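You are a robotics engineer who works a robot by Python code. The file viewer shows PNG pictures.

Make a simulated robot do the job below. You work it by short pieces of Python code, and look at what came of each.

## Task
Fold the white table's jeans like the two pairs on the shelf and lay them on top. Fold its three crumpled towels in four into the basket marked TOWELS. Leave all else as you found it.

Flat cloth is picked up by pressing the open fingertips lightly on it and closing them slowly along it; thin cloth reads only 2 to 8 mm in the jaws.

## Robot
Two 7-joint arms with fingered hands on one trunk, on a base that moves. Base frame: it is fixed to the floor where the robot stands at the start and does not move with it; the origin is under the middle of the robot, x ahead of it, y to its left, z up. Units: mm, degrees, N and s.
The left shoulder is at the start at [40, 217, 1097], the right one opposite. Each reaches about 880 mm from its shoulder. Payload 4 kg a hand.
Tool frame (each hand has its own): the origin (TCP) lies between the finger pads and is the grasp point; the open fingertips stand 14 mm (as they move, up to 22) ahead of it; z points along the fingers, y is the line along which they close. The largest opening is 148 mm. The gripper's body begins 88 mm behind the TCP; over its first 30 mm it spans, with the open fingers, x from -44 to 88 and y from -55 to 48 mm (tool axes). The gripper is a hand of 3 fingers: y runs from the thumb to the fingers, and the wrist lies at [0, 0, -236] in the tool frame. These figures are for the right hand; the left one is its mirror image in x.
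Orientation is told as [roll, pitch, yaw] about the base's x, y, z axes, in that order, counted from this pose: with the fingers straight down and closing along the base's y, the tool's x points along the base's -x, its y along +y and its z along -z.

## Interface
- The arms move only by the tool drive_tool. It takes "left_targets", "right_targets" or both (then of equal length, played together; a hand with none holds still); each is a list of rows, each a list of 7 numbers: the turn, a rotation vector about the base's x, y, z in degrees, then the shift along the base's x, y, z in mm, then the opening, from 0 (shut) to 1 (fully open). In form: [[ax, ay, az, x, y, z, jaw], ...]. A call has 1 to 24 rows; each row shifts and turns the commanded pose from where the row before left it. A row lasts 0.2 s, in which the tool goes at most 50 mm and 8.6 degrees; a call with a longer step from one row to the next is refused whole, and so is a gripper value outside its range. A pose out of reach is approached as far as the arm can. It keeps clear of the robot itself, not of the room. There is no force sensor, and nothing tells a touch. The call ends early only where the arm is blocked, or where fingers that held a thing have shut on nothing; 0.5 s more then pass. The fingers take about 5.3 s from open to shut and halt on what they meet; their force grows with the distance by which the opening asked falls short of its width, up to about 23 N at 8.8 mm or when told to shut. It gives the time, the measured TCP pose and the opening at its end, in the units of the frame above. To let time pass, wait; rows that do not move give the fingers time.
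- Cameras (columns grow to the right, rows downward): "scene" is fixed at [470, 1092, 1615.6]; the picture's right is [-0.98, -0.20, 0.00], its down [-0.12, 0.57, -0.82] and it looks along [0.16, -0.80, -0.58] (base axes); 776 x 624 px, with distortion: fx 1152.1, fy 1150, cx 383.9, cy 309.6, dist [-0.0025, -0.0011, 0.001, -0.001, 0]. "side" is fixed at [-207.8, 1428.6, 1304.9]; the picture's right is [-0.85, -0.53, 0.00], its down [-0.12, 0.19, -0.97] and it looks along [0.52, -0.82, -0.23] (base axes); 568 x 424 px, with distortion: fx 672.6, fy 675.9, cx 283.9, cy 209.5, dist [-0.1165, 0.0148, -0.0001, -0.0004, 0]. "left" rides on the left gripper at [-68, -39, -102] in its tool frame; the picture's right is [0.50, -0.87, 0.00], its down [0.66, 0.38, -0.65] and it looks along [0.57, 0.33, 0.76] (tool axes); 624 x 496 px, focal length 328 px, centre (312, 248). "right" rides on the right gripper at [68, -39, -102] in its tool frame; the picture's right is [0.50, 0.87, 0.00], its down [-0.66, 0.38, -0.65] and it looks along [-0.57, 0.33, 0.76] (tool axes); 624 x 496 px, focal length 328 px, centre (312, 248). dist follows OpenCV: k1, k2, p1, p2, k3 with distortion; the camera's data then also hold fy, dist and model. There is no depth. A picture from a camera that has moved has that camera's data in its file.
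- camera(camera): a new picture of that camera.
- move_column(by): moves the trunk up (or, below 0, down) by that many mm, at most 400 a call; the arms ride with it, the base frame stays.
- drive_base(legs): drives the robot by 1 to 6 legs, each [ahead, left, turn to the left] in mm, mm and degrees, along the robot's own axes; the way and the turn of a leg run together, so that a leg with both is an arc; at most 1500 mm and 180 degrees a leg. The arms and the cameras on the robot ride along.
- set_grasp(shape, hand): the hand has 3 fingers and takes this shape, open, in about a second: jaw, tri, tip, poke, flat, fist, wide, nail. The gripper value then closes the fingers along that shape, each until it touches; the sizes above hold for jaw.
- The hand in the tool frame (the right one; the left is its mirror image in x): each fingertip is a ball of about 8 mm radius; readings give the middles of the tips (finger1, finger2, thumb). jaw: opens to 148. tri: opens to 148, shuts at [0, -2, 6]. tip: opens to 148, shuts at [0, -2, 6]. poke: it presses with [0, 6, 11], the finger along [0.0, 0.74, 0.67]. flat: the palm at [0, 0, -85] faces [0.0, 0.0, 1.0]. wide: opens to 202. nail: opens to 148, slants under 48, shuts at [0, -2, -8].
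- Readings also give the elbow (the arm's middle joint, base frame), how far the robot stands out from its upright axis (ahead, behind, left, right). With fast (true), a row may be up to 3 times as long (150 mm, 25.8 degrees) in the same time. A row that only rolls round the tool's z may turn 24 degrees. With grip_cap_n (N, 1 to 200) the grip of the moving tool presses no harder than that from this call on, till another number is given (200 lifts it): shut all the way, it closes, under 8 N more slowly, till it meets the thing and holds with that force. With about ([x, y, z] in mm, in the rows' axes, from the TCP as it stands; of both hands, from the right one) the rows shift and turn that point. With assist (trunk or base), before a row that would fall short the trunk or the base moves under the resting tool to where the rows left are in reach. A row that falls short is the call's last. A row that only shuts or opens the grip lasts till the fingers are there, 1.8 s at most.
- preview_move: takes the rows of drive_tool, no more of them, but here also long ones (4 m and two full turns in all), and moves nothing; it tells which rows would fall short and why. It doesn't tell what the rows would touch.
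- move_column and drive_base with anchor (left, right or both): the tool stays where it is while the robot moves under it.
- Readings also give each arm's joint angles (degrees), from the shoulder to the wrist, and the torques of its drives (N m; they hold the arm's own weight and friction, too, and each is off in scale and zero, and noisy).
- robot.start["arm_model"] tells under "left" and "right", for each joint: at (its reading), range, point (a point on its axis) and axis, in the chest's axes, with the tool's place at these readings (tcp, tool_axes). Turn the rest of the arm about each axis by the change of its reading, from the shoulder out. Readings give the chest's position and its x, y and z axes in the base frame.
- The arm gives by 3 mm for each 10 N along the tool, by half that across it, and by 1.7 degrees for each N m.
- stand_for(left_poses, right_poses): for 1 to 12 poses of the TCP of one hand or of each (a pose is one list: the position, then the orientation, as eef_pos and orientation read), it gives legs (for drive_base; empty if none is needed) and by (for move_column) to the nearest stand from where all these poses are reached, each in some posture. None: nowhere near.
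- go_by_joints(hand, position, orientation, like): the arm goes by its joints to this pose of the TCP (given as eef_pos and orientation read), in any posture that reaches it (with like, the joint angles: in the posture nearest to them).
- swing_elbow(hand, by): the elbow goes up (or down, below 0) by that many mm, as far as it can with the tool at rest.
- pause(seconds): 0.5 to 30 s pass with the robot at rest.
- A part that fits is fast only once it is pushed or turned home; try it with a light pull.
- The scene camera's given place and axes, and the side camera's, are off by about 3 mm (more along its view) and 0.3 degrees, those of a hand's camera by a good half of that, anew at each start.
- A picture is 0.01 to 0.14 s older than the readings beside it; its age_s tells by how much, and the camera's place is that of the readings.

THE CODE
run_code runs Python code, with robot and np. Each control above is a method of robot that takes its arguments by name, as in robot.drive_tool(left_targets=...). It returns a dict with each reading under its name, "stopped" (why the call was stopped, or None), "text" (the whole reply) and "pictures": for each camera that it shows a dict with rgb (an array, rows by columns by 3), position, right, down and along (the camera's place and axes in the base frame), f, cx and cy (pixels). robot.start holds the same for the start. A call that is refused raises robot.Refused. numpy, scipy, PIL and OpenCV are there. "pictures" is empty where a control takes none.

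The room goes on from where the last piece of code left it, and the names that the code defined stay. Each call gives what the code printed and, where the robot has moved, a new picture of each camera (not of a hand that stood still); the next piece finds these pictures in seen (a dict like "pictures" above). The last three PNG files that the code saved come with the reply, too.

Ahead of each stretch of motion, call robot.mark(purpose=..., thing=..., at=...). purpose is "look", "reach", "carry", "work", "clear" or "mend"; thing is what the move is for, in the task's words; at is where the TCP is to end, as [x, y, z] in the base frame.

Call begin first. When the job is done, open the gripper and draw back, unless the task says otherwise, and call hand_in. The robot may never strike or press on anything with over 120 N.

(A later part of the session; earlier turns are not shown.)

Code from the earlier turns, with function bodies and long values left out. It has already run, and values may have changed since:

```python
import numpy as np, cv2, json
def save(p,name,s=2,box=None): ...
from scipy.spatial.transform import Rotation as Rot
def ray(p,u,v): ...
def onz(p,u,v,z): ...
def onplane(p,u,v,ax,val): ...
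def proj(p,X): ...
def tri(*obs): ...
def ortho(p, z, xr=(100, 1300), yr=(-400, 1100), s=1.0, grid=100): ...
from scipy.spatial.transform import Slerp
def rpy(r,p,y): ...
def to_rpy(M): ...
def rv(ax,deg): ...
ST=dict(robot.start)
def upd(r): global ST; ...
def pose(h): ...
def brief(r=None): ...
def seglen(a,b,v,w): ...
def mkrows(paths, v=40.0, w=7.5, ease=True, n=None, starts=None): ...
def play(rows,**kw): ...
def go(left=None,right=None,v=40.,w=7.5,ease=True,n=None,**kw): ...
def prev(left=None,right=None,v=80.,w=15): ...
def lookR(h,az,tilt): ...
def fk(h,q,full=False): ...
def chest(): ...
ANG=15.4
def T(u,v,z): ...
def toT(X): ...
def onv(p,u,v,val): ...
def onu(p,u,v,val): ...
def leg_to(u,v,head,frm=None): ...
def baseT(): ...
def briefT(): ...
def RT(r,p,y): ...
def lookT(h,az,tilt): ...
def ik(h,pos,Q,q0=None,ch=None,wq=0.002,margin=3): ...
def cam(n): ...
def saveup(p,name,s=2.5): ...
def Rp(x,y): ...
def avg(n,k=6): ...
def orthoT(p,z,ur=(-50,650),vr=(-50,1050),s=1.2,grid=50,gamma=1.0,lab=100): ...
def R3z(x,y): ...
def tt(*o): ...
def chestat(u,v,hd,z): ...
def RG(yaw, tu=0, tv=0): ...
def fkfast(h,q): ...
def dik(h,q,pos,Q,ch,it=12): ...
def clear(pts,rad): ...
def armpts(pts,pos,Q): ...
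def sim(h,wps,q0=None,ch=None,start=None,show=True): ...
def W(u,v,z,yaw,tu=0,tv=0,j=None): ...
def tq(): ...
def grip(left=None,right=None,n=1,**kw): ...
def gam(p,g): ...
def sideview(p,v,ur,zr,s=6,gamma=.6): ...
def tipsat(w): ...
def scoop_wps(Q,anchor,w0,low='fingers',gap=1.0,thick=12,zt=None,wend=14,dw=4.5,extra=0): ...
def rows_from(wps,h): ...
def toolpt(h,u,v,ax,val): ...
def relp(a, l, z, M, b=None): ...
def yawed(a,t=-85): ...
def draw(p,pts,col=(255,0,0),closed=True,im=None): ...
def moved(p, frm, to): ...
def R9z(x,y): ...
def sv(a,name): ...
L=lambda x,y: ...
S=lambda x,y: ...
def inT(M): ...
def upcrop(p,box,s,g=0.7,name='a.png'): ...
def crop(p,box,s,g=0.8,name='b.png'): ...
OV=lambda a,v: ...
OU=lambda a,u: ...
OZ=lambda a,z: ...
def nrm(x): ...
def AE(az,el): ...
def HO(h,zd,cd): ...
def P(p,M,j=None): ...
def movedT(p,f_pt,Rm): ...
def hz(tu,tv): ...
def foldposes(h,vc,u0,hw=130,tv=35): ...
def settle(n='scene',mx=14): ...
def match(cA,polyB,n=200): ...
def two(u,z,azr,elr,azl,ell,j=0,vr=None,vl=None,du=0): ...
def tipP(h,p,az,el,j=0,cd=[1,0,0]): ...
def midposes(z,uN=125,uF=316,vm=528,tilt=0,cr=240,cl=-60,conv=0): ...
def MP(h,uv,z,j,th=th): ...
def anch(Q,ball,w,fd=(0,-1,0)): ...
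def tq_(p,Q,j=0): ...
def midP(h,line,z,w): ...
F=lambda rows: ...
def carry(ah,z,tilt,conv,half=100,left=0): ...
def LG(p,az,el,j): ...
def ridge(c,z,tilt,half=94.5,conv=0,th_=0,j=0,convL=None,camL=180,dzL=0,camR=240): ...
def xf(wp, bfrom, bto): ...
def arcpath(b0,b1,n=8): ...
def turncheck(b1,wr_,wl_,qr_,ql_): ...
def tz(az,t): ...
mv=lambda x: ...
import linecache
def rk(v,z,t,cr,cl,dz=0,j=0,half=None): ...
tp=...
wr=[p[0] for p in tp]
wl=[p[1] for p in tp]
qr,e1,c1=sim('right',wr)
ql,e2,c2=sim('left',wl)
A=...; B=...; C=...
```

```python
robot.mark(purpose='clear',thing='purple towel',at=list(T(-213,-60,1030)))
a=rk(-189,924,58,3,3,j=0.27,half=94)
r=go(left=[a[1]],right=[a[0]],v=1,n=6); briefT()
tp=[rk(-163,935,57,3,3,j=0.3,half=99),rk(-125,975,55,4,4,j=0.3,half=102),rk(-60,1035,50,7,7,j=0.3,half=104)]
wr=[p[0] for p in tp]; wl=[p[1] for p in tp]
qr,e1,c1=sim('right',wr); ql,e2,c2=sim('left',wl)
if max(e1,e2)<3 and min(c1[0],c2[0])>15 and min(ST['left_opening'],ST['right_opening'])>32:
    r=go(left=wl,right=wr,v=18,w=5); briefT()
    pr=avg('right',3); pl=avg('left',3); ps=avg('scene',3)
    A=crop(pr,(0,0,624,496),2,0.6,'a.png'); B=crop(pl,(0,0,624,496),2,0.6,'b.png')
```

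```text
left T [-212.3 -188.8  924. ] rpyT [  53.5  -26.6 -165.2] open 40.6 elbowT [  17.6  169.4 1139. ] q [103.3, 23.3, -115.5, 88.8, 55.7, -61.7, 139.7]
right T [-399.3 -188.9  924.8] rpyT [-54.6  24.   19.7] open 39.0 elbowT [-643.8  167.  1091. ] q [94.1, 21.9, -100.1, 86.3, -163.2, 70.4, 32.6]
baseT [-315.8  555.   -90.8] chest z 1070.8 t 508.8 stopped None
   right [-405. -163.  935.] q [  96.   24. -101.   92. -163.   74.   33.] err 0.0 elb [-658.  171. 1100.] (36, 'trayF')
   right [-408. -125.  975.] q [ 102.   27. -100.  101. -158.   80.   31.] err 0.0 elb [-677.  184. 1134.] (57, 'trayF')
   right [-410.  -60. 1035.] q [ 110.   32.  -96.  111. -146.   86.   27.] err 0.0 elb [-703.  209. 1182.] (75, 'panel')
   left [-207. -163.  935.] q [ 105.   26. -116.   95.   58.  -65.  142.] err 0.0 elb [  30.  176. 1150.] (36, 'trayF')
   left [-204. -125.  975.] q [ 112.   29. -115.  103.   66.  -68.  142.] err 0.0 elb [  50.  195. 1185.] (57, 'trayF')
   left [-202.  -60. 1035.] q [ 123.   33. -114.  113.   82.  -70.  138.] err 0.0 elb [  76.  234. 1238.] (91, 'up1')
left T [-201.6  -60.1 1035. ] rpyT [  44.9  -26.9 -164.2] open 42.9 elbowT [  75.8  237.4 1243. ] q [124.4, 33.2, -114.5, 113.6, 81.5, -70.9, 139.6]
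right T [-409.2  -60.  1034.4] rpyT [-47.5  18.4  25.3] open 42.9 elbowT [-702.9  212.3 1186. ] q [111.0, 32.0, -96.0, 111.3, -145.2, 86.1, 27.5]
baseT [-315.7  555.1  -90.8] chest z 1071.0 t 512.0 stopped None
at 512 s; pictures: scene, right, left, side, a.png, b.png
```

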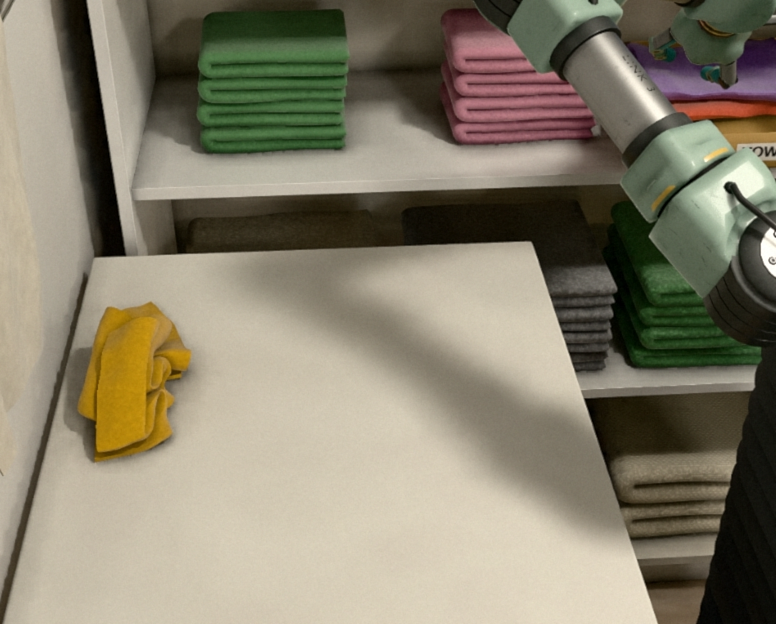

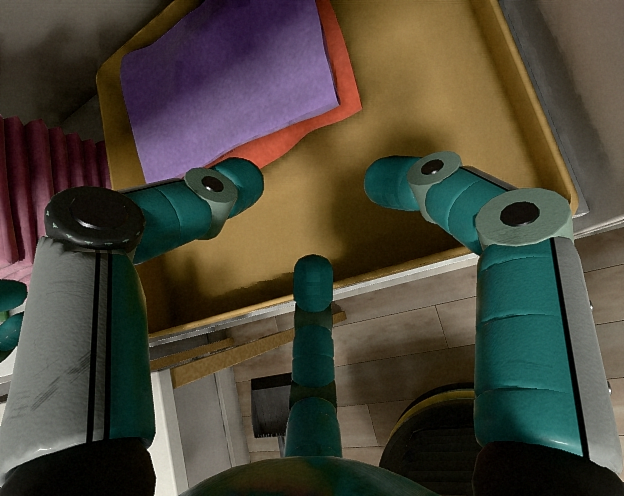

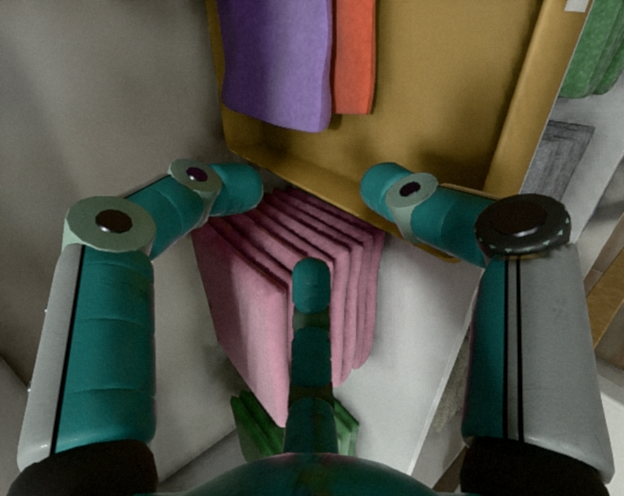

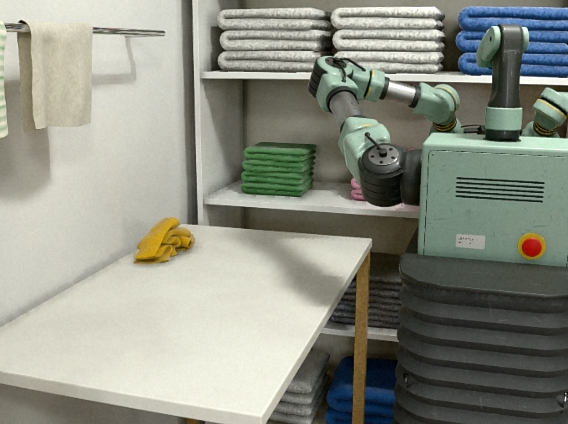

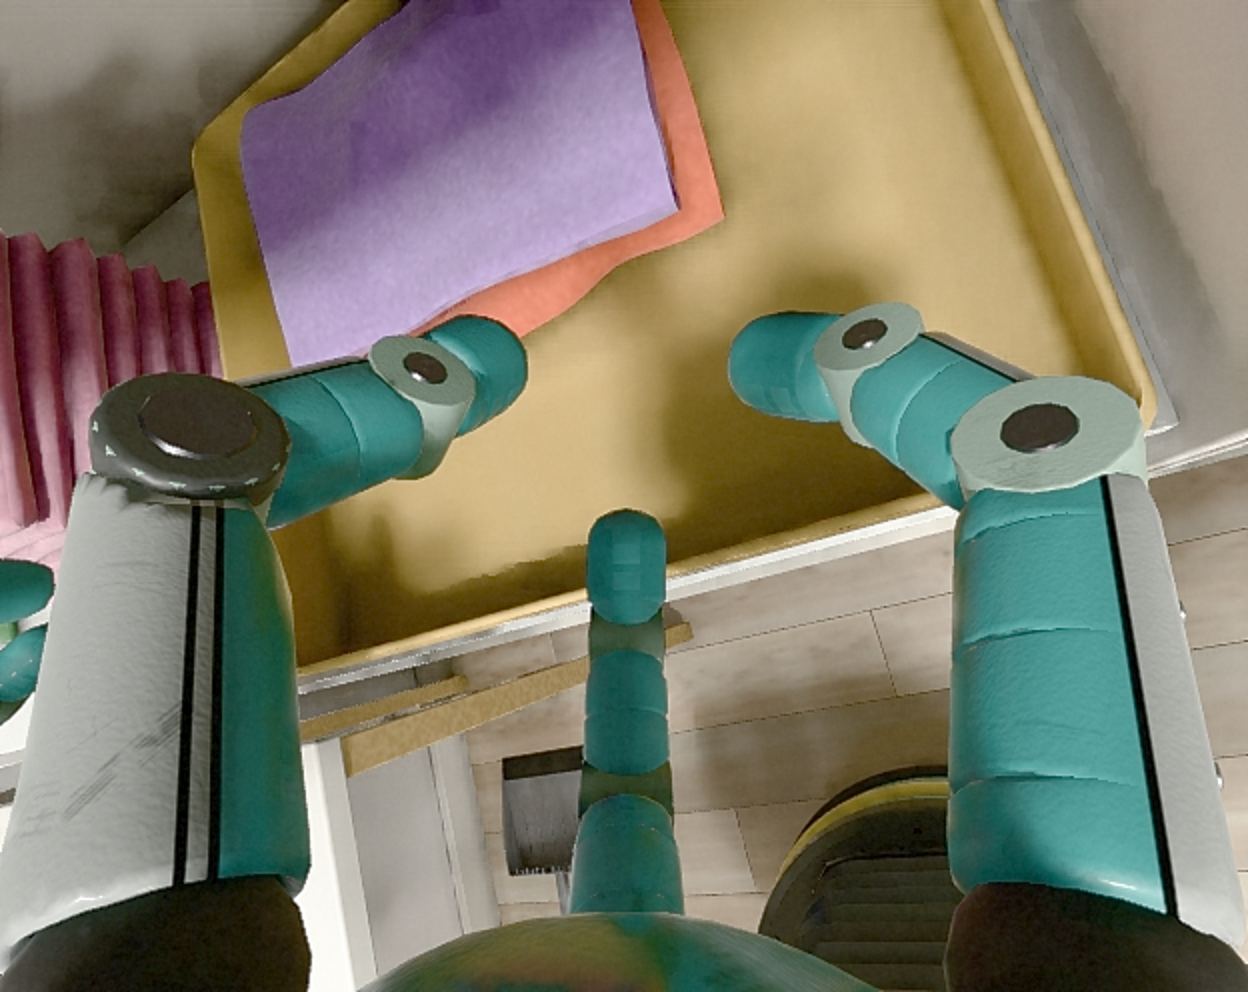

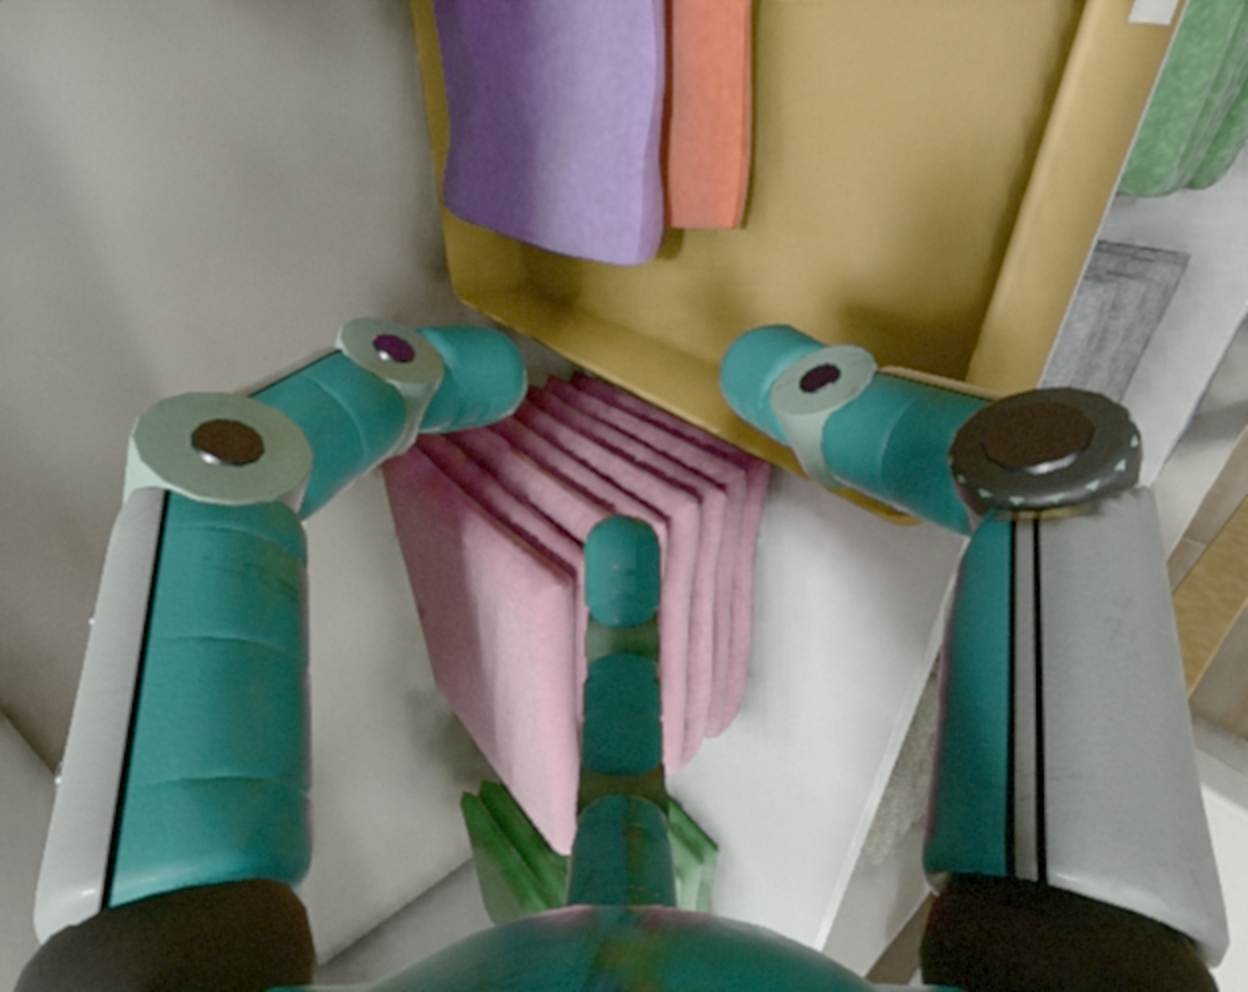

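```python
print('far-left',tt(A(246,112),B(447,207)))
C=crop(ps,(596,0,776,170),6,0.6,'c.png')
sv(orthoT(pr,912,(-560,-100),(-420,0),2.2,50,0.7),'b.png')
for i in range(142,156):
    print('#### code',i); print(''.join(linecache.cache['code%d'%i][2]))
```

```text
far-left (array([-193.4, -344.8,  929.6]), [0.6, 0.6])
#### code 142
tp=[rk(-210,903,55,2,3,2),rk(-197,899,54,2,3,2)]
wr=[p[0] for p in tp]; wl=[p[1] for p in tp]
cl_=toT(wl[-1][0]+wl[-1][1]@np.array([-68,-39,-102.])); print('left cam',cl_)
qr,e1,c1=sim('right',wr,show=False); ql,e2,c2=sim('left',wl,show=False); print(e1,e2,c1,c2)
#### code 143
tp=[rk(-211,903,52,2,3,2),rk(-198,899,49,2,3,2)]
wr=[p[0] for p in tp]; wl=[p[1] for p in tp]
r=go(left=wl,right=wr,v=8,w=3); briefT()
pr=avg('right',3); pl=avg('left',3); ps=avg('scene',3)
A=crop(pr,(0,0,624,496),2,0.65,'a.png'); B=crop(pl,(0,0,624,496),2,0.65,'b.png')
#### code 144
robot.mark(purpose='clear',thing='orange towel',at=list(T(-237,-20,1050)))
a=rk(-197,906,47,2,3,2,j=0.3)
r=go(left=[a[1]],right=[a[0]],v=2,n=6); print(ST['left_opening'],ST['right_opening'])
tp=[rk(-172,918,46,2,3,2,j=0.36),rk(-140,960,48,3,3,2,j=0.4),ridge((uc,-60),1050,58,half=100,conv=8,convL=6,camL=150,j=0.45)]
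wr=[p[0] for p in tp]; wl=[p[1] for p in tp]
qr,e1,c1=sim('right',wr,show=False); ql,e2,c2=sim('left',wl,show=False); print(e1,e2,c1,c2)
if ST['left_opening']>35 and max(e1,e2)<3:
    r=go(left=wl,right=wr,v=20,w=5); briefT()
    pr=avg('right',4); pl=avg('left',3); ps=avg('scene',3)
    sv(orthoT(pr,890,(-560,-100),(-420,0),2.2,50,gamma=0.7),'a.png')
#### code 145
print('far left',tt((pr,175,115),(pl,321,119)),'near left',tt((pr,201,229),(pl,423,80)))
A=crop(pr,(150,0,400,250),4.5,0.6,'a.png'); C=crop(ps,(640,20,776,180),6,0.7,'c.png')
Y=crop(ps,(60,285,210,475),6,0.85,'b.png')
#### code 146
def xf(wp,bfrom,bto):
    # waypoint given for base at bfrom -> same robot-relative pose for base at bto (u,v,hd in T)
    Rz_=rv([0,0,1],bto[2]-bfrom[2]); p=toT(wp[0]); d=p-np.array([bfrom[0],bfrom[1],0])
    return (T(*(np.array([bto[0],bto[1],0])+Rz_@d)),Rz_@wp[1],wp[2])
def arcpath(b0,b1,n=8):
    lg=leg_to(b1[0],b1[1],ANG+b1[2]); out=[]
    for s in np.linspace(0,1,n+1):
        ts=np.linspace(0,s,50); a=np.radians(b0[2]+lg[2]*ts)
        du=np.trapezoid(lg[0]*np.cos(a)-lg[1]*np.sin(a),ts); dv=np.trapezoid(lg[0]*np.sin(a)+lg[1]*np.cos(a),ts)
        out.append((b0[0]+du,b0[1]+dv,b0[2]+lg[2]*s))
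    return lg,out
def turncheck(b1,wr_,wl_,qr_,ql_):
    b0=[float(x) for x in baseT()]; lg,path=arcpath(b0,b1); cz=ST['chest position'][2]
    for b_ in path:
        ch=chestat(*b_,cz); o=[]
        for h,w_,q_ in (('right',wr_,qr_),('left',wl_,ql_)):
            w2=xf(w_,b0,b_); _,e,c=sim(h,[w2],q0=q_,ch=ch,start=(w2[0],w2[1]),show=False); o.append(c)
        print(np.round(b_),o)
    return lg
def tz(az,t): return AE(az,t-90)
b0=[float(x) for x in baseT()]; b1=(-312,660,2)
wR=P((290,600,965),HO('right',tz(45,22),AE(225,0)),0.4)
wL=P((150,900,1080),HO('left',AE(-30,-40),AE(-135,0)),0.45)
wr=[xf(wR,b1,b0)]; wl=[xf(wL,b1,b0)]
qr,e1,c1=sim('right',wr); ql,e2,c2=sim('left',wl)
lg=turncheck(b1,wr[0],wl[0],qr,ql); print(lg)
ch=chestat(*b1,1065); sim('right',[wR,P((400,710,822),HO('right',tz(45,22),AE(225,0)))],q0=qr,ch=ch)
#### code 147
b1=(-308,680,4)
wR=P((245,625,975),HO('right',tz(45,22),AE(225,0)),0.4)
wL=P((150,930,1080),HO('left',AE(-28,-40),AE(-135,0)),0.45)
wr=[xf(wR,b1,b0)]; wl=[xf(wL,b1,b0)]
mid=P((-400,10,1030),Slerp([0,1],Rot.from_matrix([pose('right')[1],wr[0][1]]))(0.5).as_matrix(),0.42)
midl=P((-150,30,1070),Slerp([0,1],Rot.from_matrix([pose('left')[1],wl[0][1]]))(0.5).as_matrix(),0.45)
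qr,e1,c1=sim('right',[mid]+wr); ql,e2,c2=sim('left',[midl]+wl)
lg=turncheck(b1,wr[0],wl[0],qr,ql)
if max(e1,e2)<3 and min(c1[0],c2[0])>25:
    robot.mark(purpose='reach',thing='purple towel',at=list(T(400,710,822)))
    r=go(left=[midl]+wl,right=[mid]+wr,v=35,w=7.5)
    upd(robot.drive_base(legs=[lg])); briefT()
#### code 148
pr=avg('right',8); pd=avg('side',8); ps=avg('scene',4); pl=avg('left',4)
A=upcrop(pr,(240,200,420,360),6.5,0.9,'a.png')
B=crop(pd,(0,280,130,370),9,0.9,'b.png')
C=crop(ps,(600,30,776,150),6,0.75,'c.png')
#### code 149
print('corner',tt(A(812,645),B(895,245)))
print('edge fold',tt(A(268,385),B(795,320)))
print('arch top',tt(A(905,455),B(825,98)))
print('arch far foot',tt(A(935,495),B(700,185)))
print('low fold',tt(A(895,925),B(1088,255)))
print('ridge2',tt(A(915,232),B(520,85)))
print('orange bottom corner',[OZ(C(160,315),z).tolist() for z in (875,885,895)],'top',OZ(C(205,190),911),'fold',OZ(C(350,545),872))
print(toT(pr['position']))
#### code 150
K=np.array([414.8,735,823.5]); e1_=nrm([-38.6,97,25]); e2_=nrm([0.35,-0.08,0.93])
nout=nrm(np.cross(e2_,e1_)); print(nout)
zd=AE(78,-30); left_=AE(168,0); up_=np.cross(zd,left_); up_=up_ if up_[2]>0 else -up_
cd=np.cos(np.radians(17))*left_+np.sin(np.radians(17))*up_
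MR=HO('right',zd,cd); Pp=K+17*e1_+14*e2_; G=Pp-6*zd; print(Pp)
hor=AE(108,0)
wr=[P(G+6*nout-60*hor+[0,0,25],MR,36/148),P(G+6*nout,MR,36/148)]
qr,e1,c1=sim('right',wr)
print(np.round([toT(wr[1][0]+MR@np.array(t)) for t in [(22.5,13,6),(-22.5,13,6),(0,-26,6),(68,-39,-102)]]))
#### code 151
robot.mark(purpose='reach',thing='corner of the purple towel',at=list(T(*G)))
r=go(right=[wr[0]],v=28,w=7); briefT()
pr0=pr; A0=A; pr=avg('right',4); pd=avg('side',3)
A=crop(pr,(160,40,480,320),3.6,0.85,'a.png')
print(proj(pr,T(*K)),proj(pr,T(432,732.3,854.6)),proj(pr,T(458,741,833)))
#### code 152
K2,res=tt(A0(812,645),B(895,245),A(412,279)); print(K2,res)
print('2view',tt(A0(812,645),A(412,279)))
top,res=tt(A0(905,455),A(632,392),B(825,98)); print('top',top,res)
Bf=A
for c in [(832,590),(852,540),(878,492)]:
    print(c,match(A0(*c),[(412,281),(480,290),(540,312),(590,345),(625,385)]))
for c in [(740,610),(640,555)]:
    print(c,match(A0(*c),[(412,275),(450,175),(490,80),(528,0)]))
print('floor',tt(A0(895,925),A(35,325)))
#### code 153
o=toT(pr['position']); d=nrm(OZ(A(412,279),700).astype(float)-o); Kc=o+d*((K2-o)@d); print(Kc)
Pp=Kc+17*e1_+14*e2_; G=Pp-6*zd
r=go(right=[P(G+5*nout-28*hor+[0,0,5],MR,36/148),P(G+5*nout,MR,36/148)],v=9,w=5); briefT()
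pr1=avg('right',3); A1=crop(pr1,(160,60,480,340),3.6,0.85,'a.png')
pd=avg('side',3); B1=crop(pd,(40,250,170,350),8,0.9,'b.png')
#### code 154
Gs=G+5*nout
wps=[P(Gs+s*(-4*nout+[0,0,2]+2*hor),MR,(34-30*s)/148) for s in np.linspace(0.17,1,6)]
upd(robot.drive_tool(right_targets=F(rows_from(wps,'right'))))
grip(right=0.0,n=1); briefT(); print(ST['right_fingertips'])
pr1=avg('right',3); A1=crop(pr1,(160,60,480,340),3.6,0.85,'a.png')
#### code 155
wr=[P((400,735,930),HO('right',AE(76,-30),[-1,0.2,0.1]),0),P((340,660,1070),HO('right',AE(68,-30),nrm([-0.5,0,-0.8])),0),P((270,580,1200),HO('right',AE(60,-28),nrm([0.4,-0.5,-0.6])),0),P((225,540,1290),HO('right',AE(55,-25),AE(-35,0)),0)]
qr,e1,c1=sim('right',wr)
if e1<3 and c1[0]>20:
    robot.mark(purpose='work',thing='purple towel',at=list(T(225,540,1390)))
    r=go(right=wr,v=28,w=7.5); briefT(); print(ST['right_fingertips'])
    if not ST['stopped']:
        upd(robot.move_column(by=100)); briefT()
at 512 s; pictures: c.png, b.png
```

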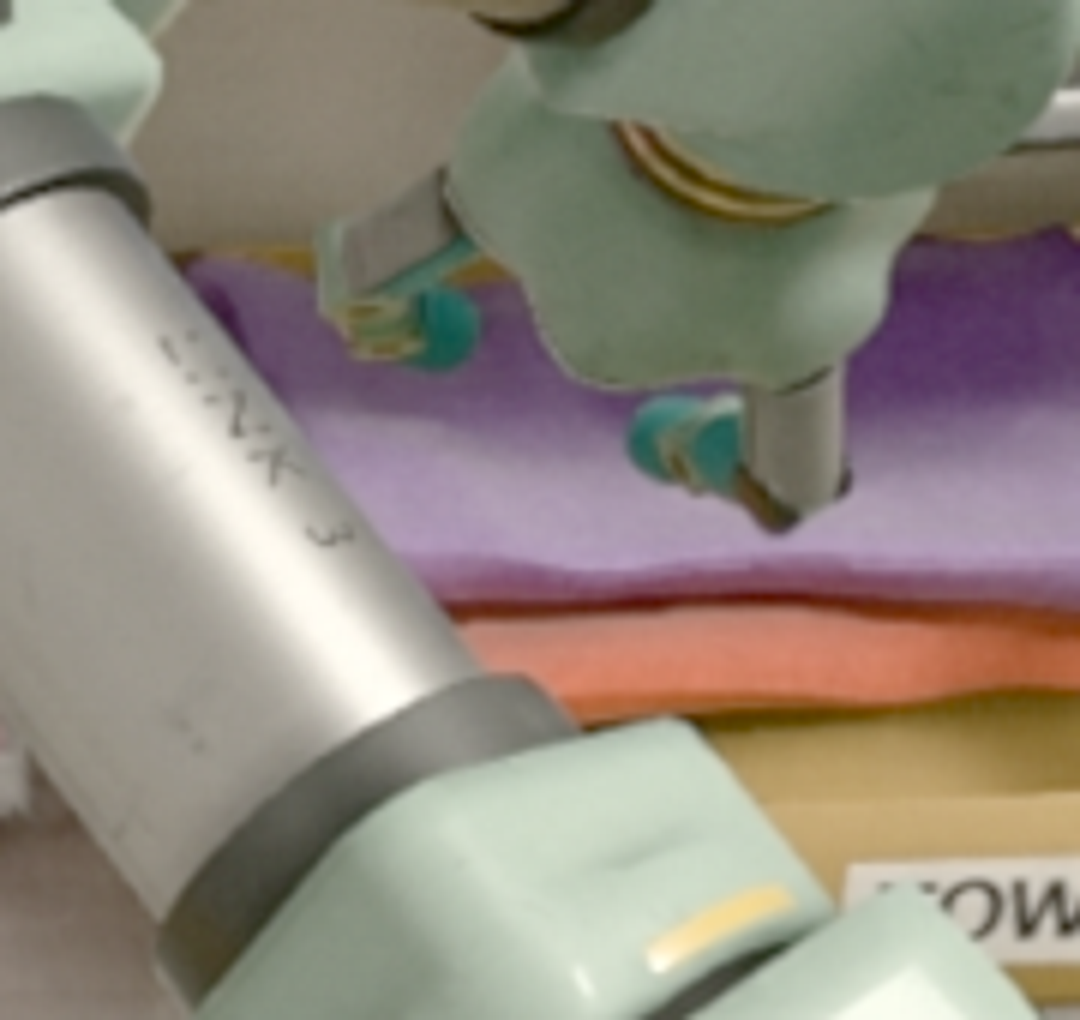

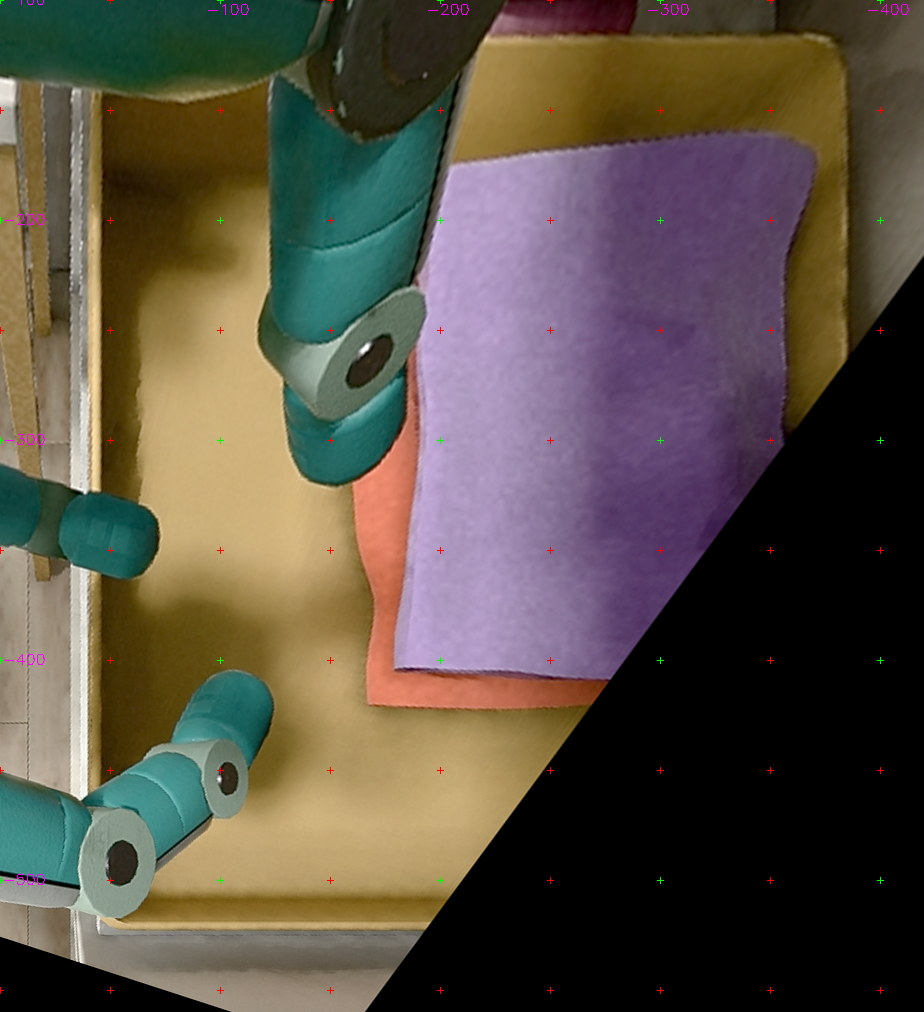

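```python
psY=avg('scene',16); pdY=avg('side',16)
Y=crop(psY,(65,290,205,470),7,0.8,'a.png')
Z=crop(pdY,(125,208,205,272),14,0.85,'b.png')
sv(orthoT(psY,810,(400,590),(80,440),3.5,25,0.8,lab=50),'c.png')
```

```text
at 512 s; pictures: a.png, b.png, c.png
```

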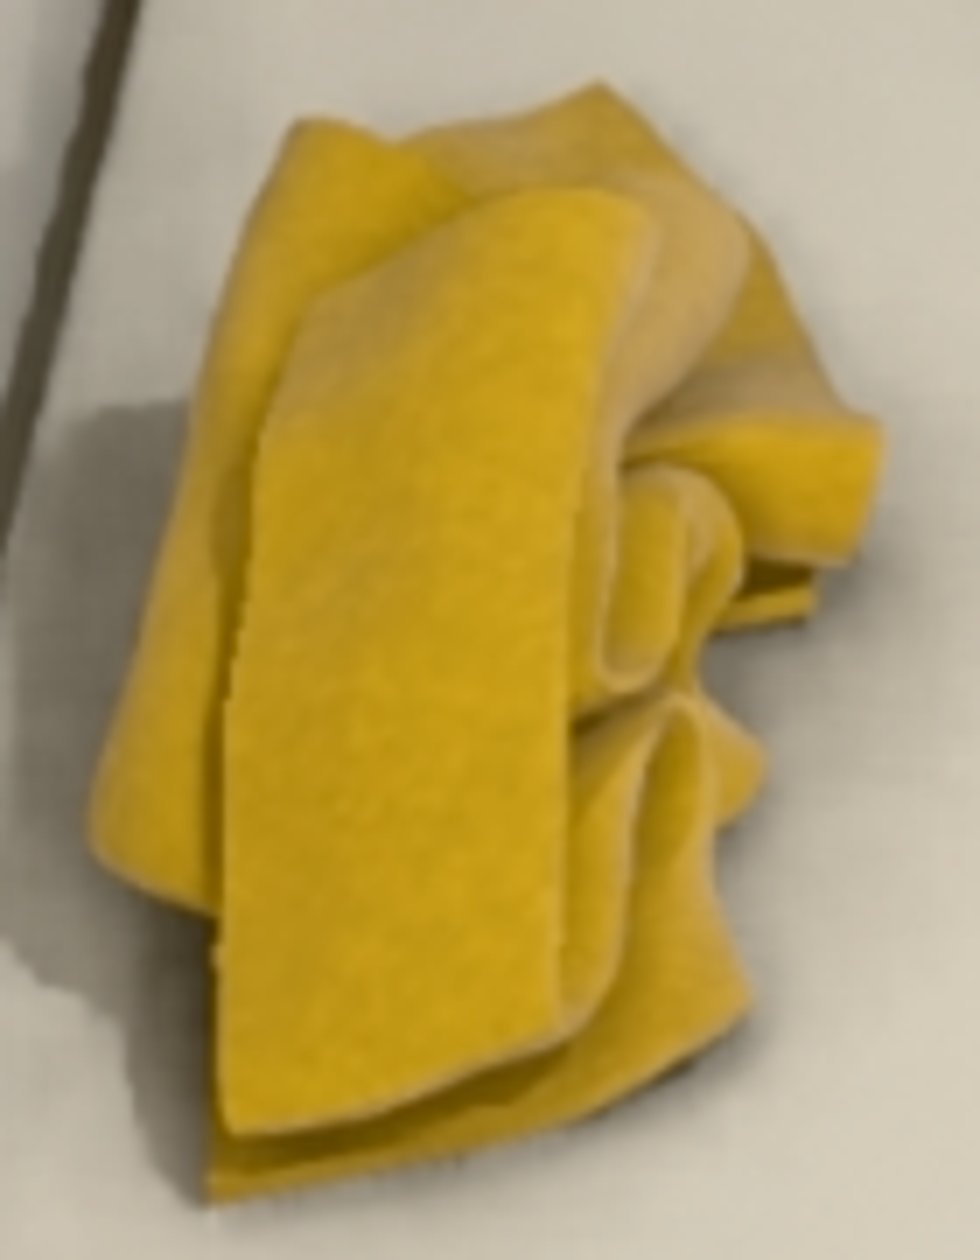

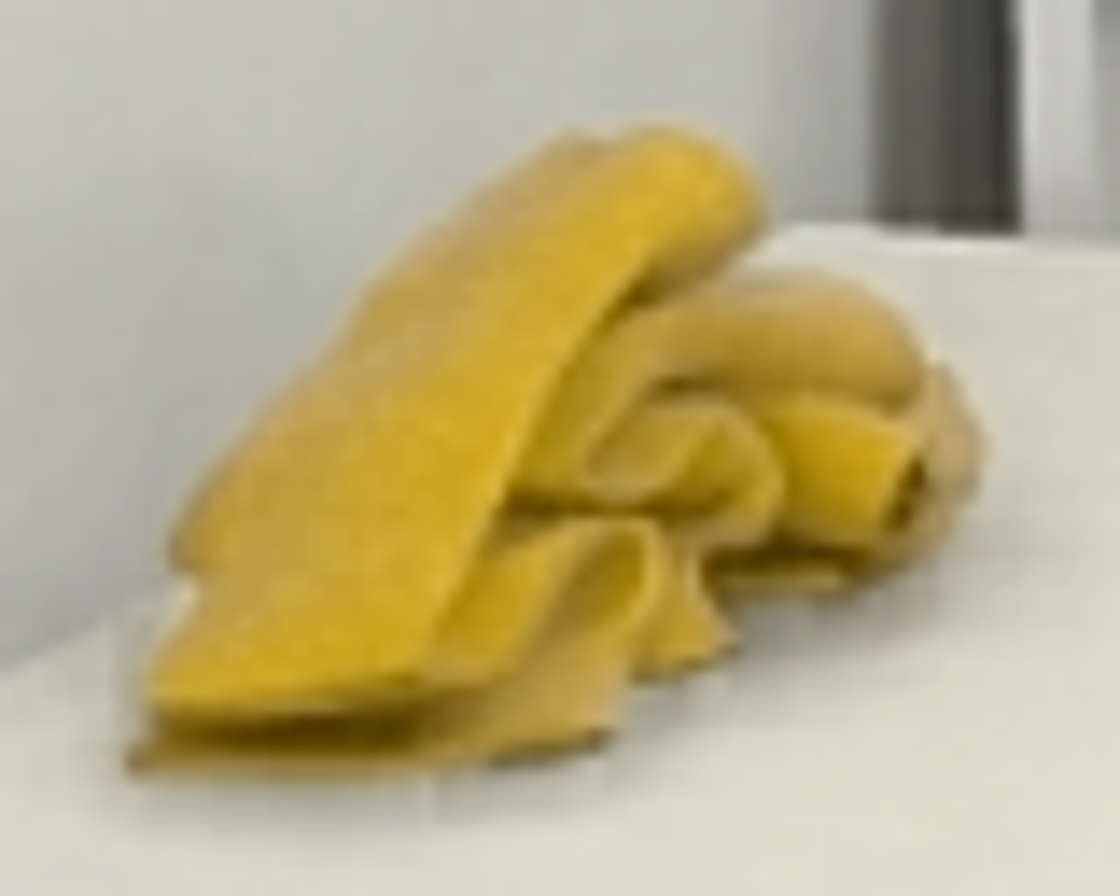

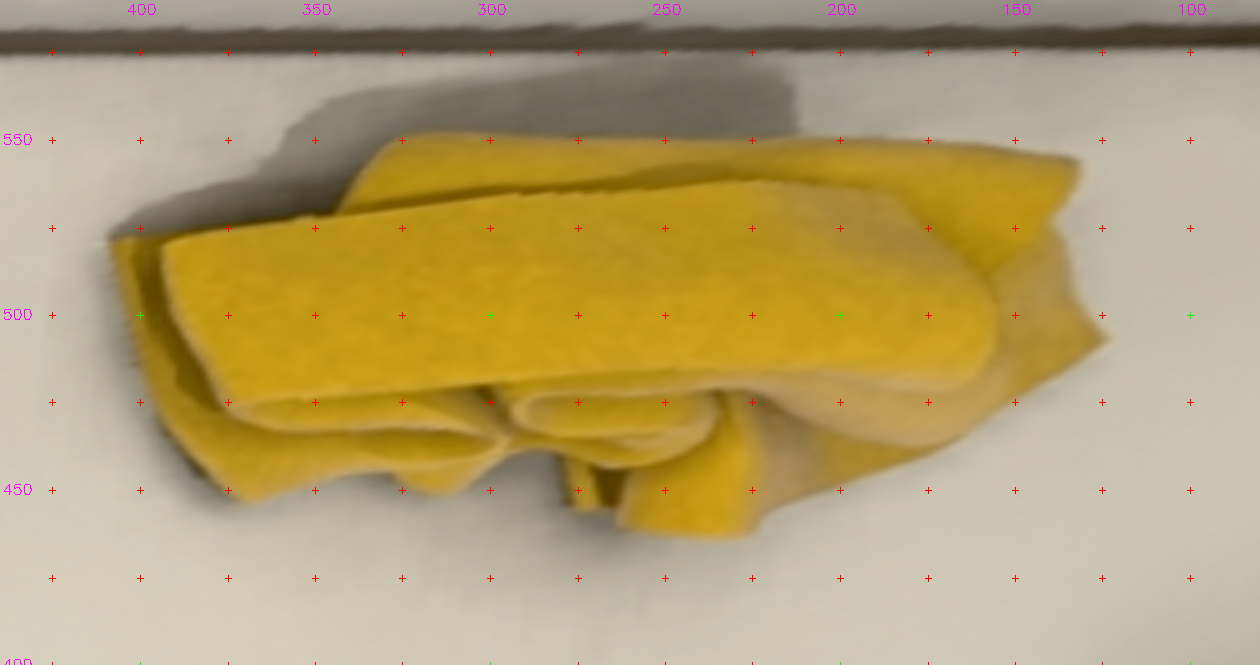

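```python
pts_={'top':(Y(232,1130),Z(152,708)),'low':(Y(209,1196),Z(128,768)),'topfold':(Y(563,1030),Z(425,680)),'loop':(Y(678,703),Z(635,525)),'low2':(Y(748,1003),Z(612,735)),'far':(Y(95,845),Z(175,560)),'hump':(Y(570,195),Z(660,130)),'side':(Y(765,765),Z(735,640)),'c3':(Y(808,615),Z(850,580))}
R_={}
for k,v in pts_.items(): R_[k]=tt(*v); print(k,R_[k])
print(sum(np.linalg.norm(R_[a][0]-R_[b][0]) for a,b in [('top','topfold'),('topfold','loop'),('loop','low2'),('low2','low')]))
print(OZ(Y(209,1200),800))
Bf=Z
for c in [(225,900),(232,700),(262,440)]: print('edge',c,match(Y(*c),[(152,700),(195,595),(270,430),(350,330),(450,225),(570,135)]))
for c in [(560,900),(565,720),(580,470)]: print('fold',c,match(Y(*c),[(425,670),(480,545),(560,385),(640,275)]))
```

```text
top (array([519.7, 398.3, 813.8]), [1.4, 1.4])
low (array([524.3, 400.1, 802.9]), [1.2, 1.2])
topfold (array([472.3, 386.1, 819.8]), [1.3, 1.3])
loop (array([459.7, 327.1, 832.7]), [1.7, 1.7])
low2 (array([448.2, 364.4, 805.1]), [0.7, 0.7])
far (array([546.4, 341.2, 822.1]), [0.9, 0.9])
hump (array([474.4, 279.2, 893.8]), [2.8, 2.8])
side (array([450. , 310. , 806.6]), [0.8, 0.8])
c3 (array([445.5, 272. , 807. ]), [0.2, 0.2])
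243.03349619566995
[524. 397. 800.]
edge (225, 900) (array([520.2, 372.1, 836.8]), [0.2, 0.2])
edge (232, 700) (array([520.4, 345.6, 853.3]), [0.1, 0.1])
edge (262, 440) (array([520. , 299.5, 867. ]), [0.1, 0.1])
fold (560, 900) (array([471.5, 372.5, 834.3]), [0.2, 0.2])
fold (565, 720) (array([471.4, 349. , 849.5]), [0.1, 0.1])
fold (580, 470) (array([470.9, 311.2, 867.6]), [0.1, 0.1])
at 512 s; pictures: none, as the robot has not moved
```

```python
def YO(az,el,roll):
    zd=AE(az,el); s=AE(az+90,0); up=np.cross(zd,s); up=up if up[2]>0 else -up
    d=lambda a:np.cos(np.radians(a))*s+np.sin(np.radians(a))*up
    return HO('left',zd,d(180-roll)),zd,d(-roll),d(120-roll),d(240-roll)
def YA(Apos,w,az=-84,el=-45,roll=40):
    M,zd,dA,dB,dC=YO(az,el,roll); r_=8+w/2
    c=np.array(Apos,float)-r_*dA
    return P(c-6*zd,M,w/148)
def tipsT(wp,h='left'):
    r_=8+wp[2]*74; s=-1 if h=='left' else 1
    return np.round([toT(wp[0]+wp[1]@np.array(t)) for t in [(s*.866*r_,.5*r_,6),(-s*.866*r_,.5*r_,6),(0,-r_,6),(s*68,-39,-102)]])
print(tipsT(YA((538,380,814),84)))
b0=[float(x) for x in baseT()]; b1=(-308,680,5)
wR=P((110,420,1090),HO('right',AE(25,-20),AE(-65,0)),0.35)
wRn=xf(wR,b1,b0); print(toT(wRn[0]))
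midr=P((-480,50,1060),Slerp([0,1],Rot.from_matrix([pose('right')[1],wRn[1]]))(0.5).as_matrix(),0.33)
M=YO(-84,-45,40)[0]
wl=[P((-110,90,1050),Slerp([0,1],Rot.from_matrix([pose('left')[1],M]))(0.2).as_matrix(),0.35),P((200,300,1000),Slerp([0,1],Rot.from_matrix([pose('left')[1],M]))(0.7).as_matrix(),0.48),YA((525,425,885),84)]
qr,e1,c1=sim('right',[midr,wRn]); ql,e2,c2=sim('left',wl+[YA((538,380,814),84),YA((505,380,840),20,roll=20)])
```

```text
[[515. 320. 872.]
 [538. 380. 814.]
 [454. 361. 825.]
 [438. 388. 949.]]
[-616.6  165.5 1090. ]
   right [-480.   50. 1060.] q [ 108.   54.  -85.  139. -150.   88.   53.] err 0.0 elb [-813.  292. 1147.] (89, 'panel')
   right [-617.  166. 1090.] q [ 112.   96.  -78.  143. -113.   61.   49.] err 44.7 elb [-899.  531. 1073.] (159, 'panel')
   left [-110.   90. 1050.] q [ 141.   52. -118.  143.   91.  -82.  157.] err 1.2 elb [ 172.  343. 1252.] (110, 'up1')
   left [ 200.  300. 1000.] q [ 157.  125.  -89.  136.  148. -143.  128.] err 49.3 elb [218. 578. 902.] (33, 'table')
   left [489. 403. 912.] q [ 169.  118.  -76.   66.  120. -158.   78.] err 0.1 elb [237. 542. 930.] (8, 'table')
   left [502. 358. 841.] q [ 169.  122.  -89.   60.  102. -128.   53.] err 0.1 elb [225. 540. 905.] (36, 'table')
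   left [488. 378. 849.] q [ 167.  125.  -85.   66.  107. -135.   39.] err 0.0 elb [219. 551. 895.] (26, 'table')
at 512 s; pictures: none, as the robot has not moved
```

```python
b1=(-293,605,-48); b2=(-308,680,5)
wR=P((190,480,1080),HO('right',AE(22,-25),AE(-68,0)),0.35)
wRn=xf(wR,b2,b0); print(toT(wRn[0]))
midr=P((-460,20,1055),Slerp([0,1],Rot.from_matrix([pose('right')[1],wRn[1]]))(0.5).as_matrix(),0.33)
pre=YA((525,425,885),84)
Mn=xf(pre,b1,b0)[1]
sl=Slerp([0,1],Rot.from_matrix([pose('left')[1],Mn]))
wl0=[P((-160,-10,1045),sl(0.25).as_matrix(),0.4),P((-100,10,1040),sl(0.6).as_matrix(),0.5)]
qr,e1,c1=sim('right',[midr,wRn]); ql,e2,c2=sim('left',wl0)
lg=turncheck(b1,wRn,wl0[-1],qr,ql)
ch=chestat(*b1,1071); s0=xf(wl0[-1],b0,b1); print(toT(s0[0]))
ql2,e2,c2=sim('left',[pre,YA((538,380,814),84),YA((505,380,840),20,roll=20)],q0=ql,ch=ch,start=s0[:2])
```

```text
[-565.    79.9 1080. ]
   right [-460.   20. 1055.] q [ 108.   47.  -87.  132. -151.   90.   53.] err 0.0 elb [-784.  262. 1154.] (88, 'panel')
   right [-565.   80. 1080.] q [ 102.   73.  -74.  143. -143.   79.   70.] err 3.8 elb [-874.  387. 1107.] (126, 'panel')
   left [-160.  -10. 1045.] q [ 128.   45. -114.  122.   87.  -68.  135.] err 0.0 elb [ 135.  281. 1235.] (100, 'up1')
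   left [-100.   10. 1040.] q [ 129.   58. -113.  121.   98.  -62.  117.] err 0.0 elb [ 194.  331. 1198.] (118, 'up1')
[-316.  555.  -91.] [(177, 'panel'), (125, 'up1')]
[-311.  560.  -85.] [(158, 'panel'), (150, 'up1')]
[-307.  566.  -80.] [(144, 'panel'), (180, 'up1')]
[-303.  572.  -75.] [(143, 'panel'), (215, 'up1')]
[-300.  578.  -69.] [(156, 'up1'), (221, 'table')]
[-297.  584.  -64.] [(153, 'up1'), (222, 'table')]
[-295.  591.  -59.] [(141, 'panel'), (223, 'table')]
[-294.  598.  -53.] [(101, 'panel'), (226, 'table')]
[-293.  605.  -48.] [(73, 'panel'), (229, 'table')]
[ 235.6  351.6 1040. ]
   left [489. 403. 912.] q [  96.   56. -101.   54.  146.  -63.   37.] err 0.1 elb [ 256.  746. 1091.] (69, 'wall')
   left [502. 358. 841.] q [ 85.  45. -97.  37. 152. -62.  26.] err 0.1 elb [ 253.  676. 1047.] (56, 'wall')
   left [488. 378. 849.] q [ 86.  52. -96.  50. 145. -58.  11.] err 0.0 elb [ 257.  719. 1053.] (60, 'wall')
at 512 s; pictures: none, as the robot has not moved
```

```python
b1=(-293,610,-47)
wR=P((215,495,1075),HO('right',AE(22,-25),AE(-68,0)),0.35); wRn=xf(wR,b2,b0)
midr=P((-460,10,1052),Slerp([0,1],Rot.from_matrix([pose('right')[1],wRn[1]]))(0.5).as_matrix(),0.33)
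qr,e1,c1=sim('right',[midr,wRn]); ql,e2,c2=sim('left',wl0,show=False)
lg=turncheck(b1,wRn,wl0[-1],qr,ql)
if max(e1,e2)<3:
    robot.mark(purpose='reach',thing='corner of the yellow towel',at=list(T(502,358,841)))
    r=go(left=wl0,right=[midr,wRn],v=30,w=7)
    upd(robot.drive_base(legs=[leg_to(b1[0],b1[1],ANG+b1[2])])); briefT()
    pl0=avg('left',4); A0=crop(pl0,(0,0,624,496),2,0.75,'a.png')
```

```text
right [-460.   10. 1052.] q [ 107.   47.  -87.  130. -152.   89.   52.] err 0.0 elb [-783.  259. 1150.] (87, 'panel')
   right [-553.   53. 1075.] q [  99.   68.  -75.  140. -148.   80.   71.] err 0.0 elb [-863.  360. 1105.] (115, 'panel')
[-316.  555.  -91.] [(151, 'panel'), (125, 'up1')]
[-311.  561.  -85.] [(133, 'panel'), (151, 'up1')]
[-306.  567.  -80.] [(124, 'panel'), (182, 'up1')]
[-302.  573.  -74.] [(134, 'panel'), (219, 'up1')]
[-299.  580.  -69.] [(143, 'up1'), (221, 'table')]
[-296.  588.  -63.] [(143, 'up1'), (222, 'table')]
[-295.  595.  -58.] [(114, 'panel'), (224, 'table')]
[-293.  602.  -52.] [(81, 'panel'), (226, 'table')]
[-293.  610.  -47.] [(61, 'panel'), (230, 'table')]
left T [ 241.2  375.1 1040. ] rpyT [  30.3  -36.3 -114.8] open 73.0 elbowT [ 223.2  814.  1198. ] q [129.3, 58.4, -113.4, 121.3, 98.5, -61.8, 117.0]
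right T [-109.5   85.5 1075.3] rpyT [-61.9 -27.1  47.3] open 50.6 elbowT [-548.4   87.8 1106. ] q [99.8, 68.8, -74.7, 140.5, -147.7, 79.9, 70.9]
baseT [-294.7  604.7  -45.6] chest z 1070.5 t 516.9 stopped None
at 517 s; pictures: scene, right, left, side, a.png
```

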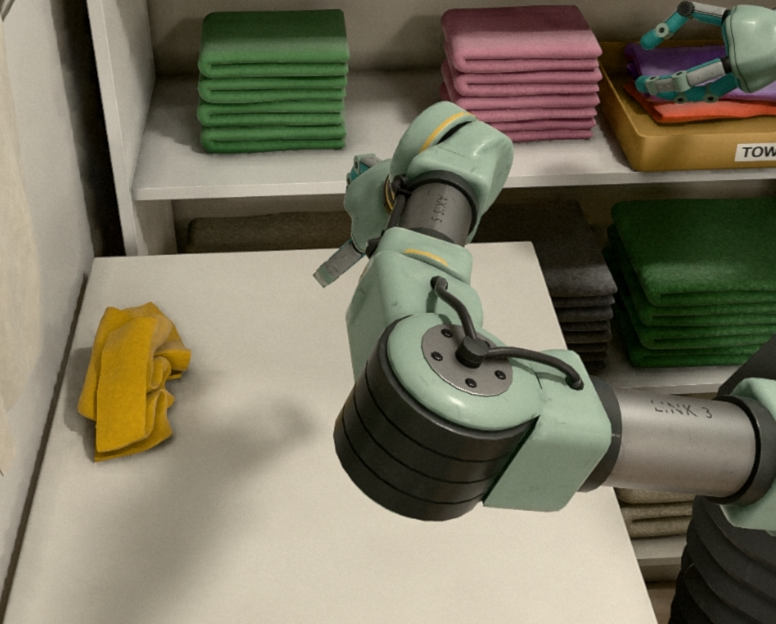

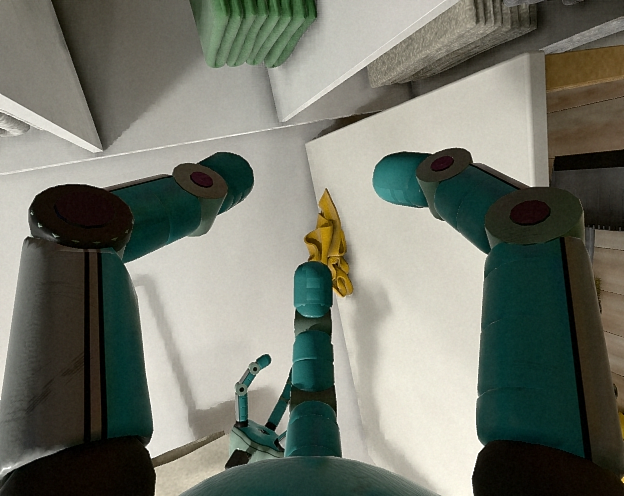

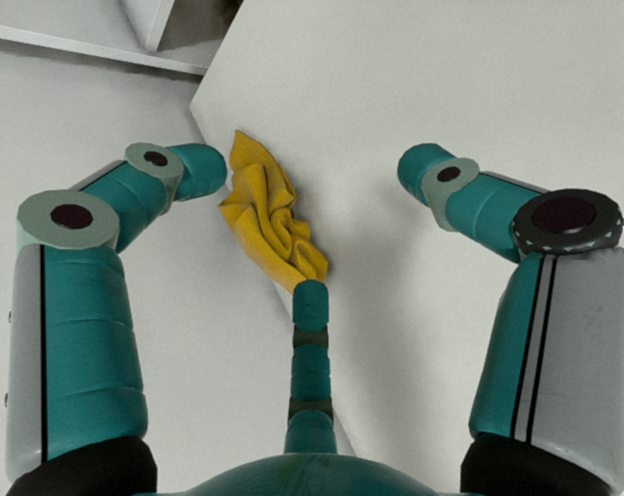

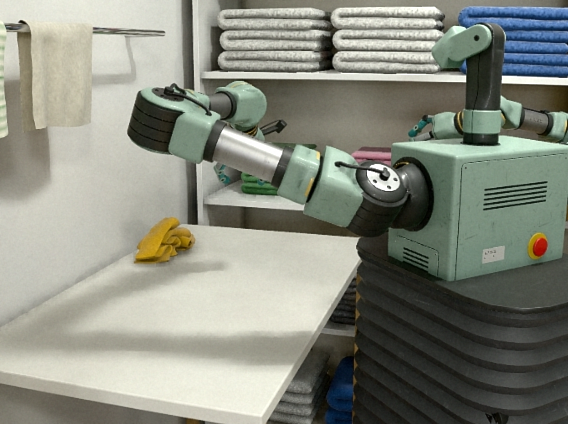

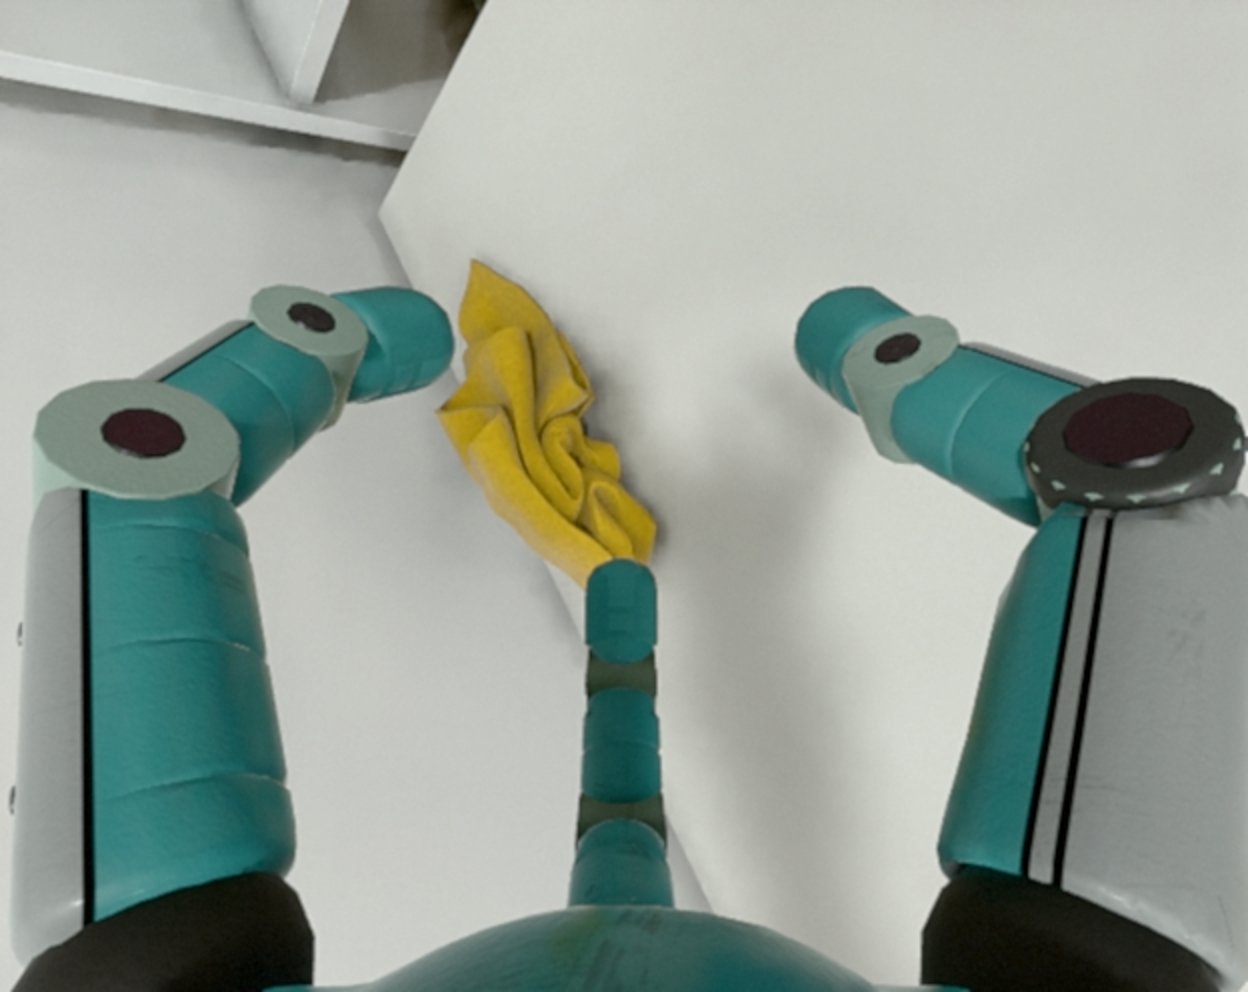

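```python
pl0=avg('left',10); pr0=avg('right',10)
A0=crop(pl0,(200,110,350,310),6,0.8,'a.png'); B0=crop(pr0,(285,175,375,305),9,0.8,'b.png')
print(proj(pl0,T(520,398,814)),proj(pr0,T(520,398,814)))
```

```text
[[301.1 299.5]] [[338.4 294.4]]
at 517 s; pictures: a.png, b.png
```

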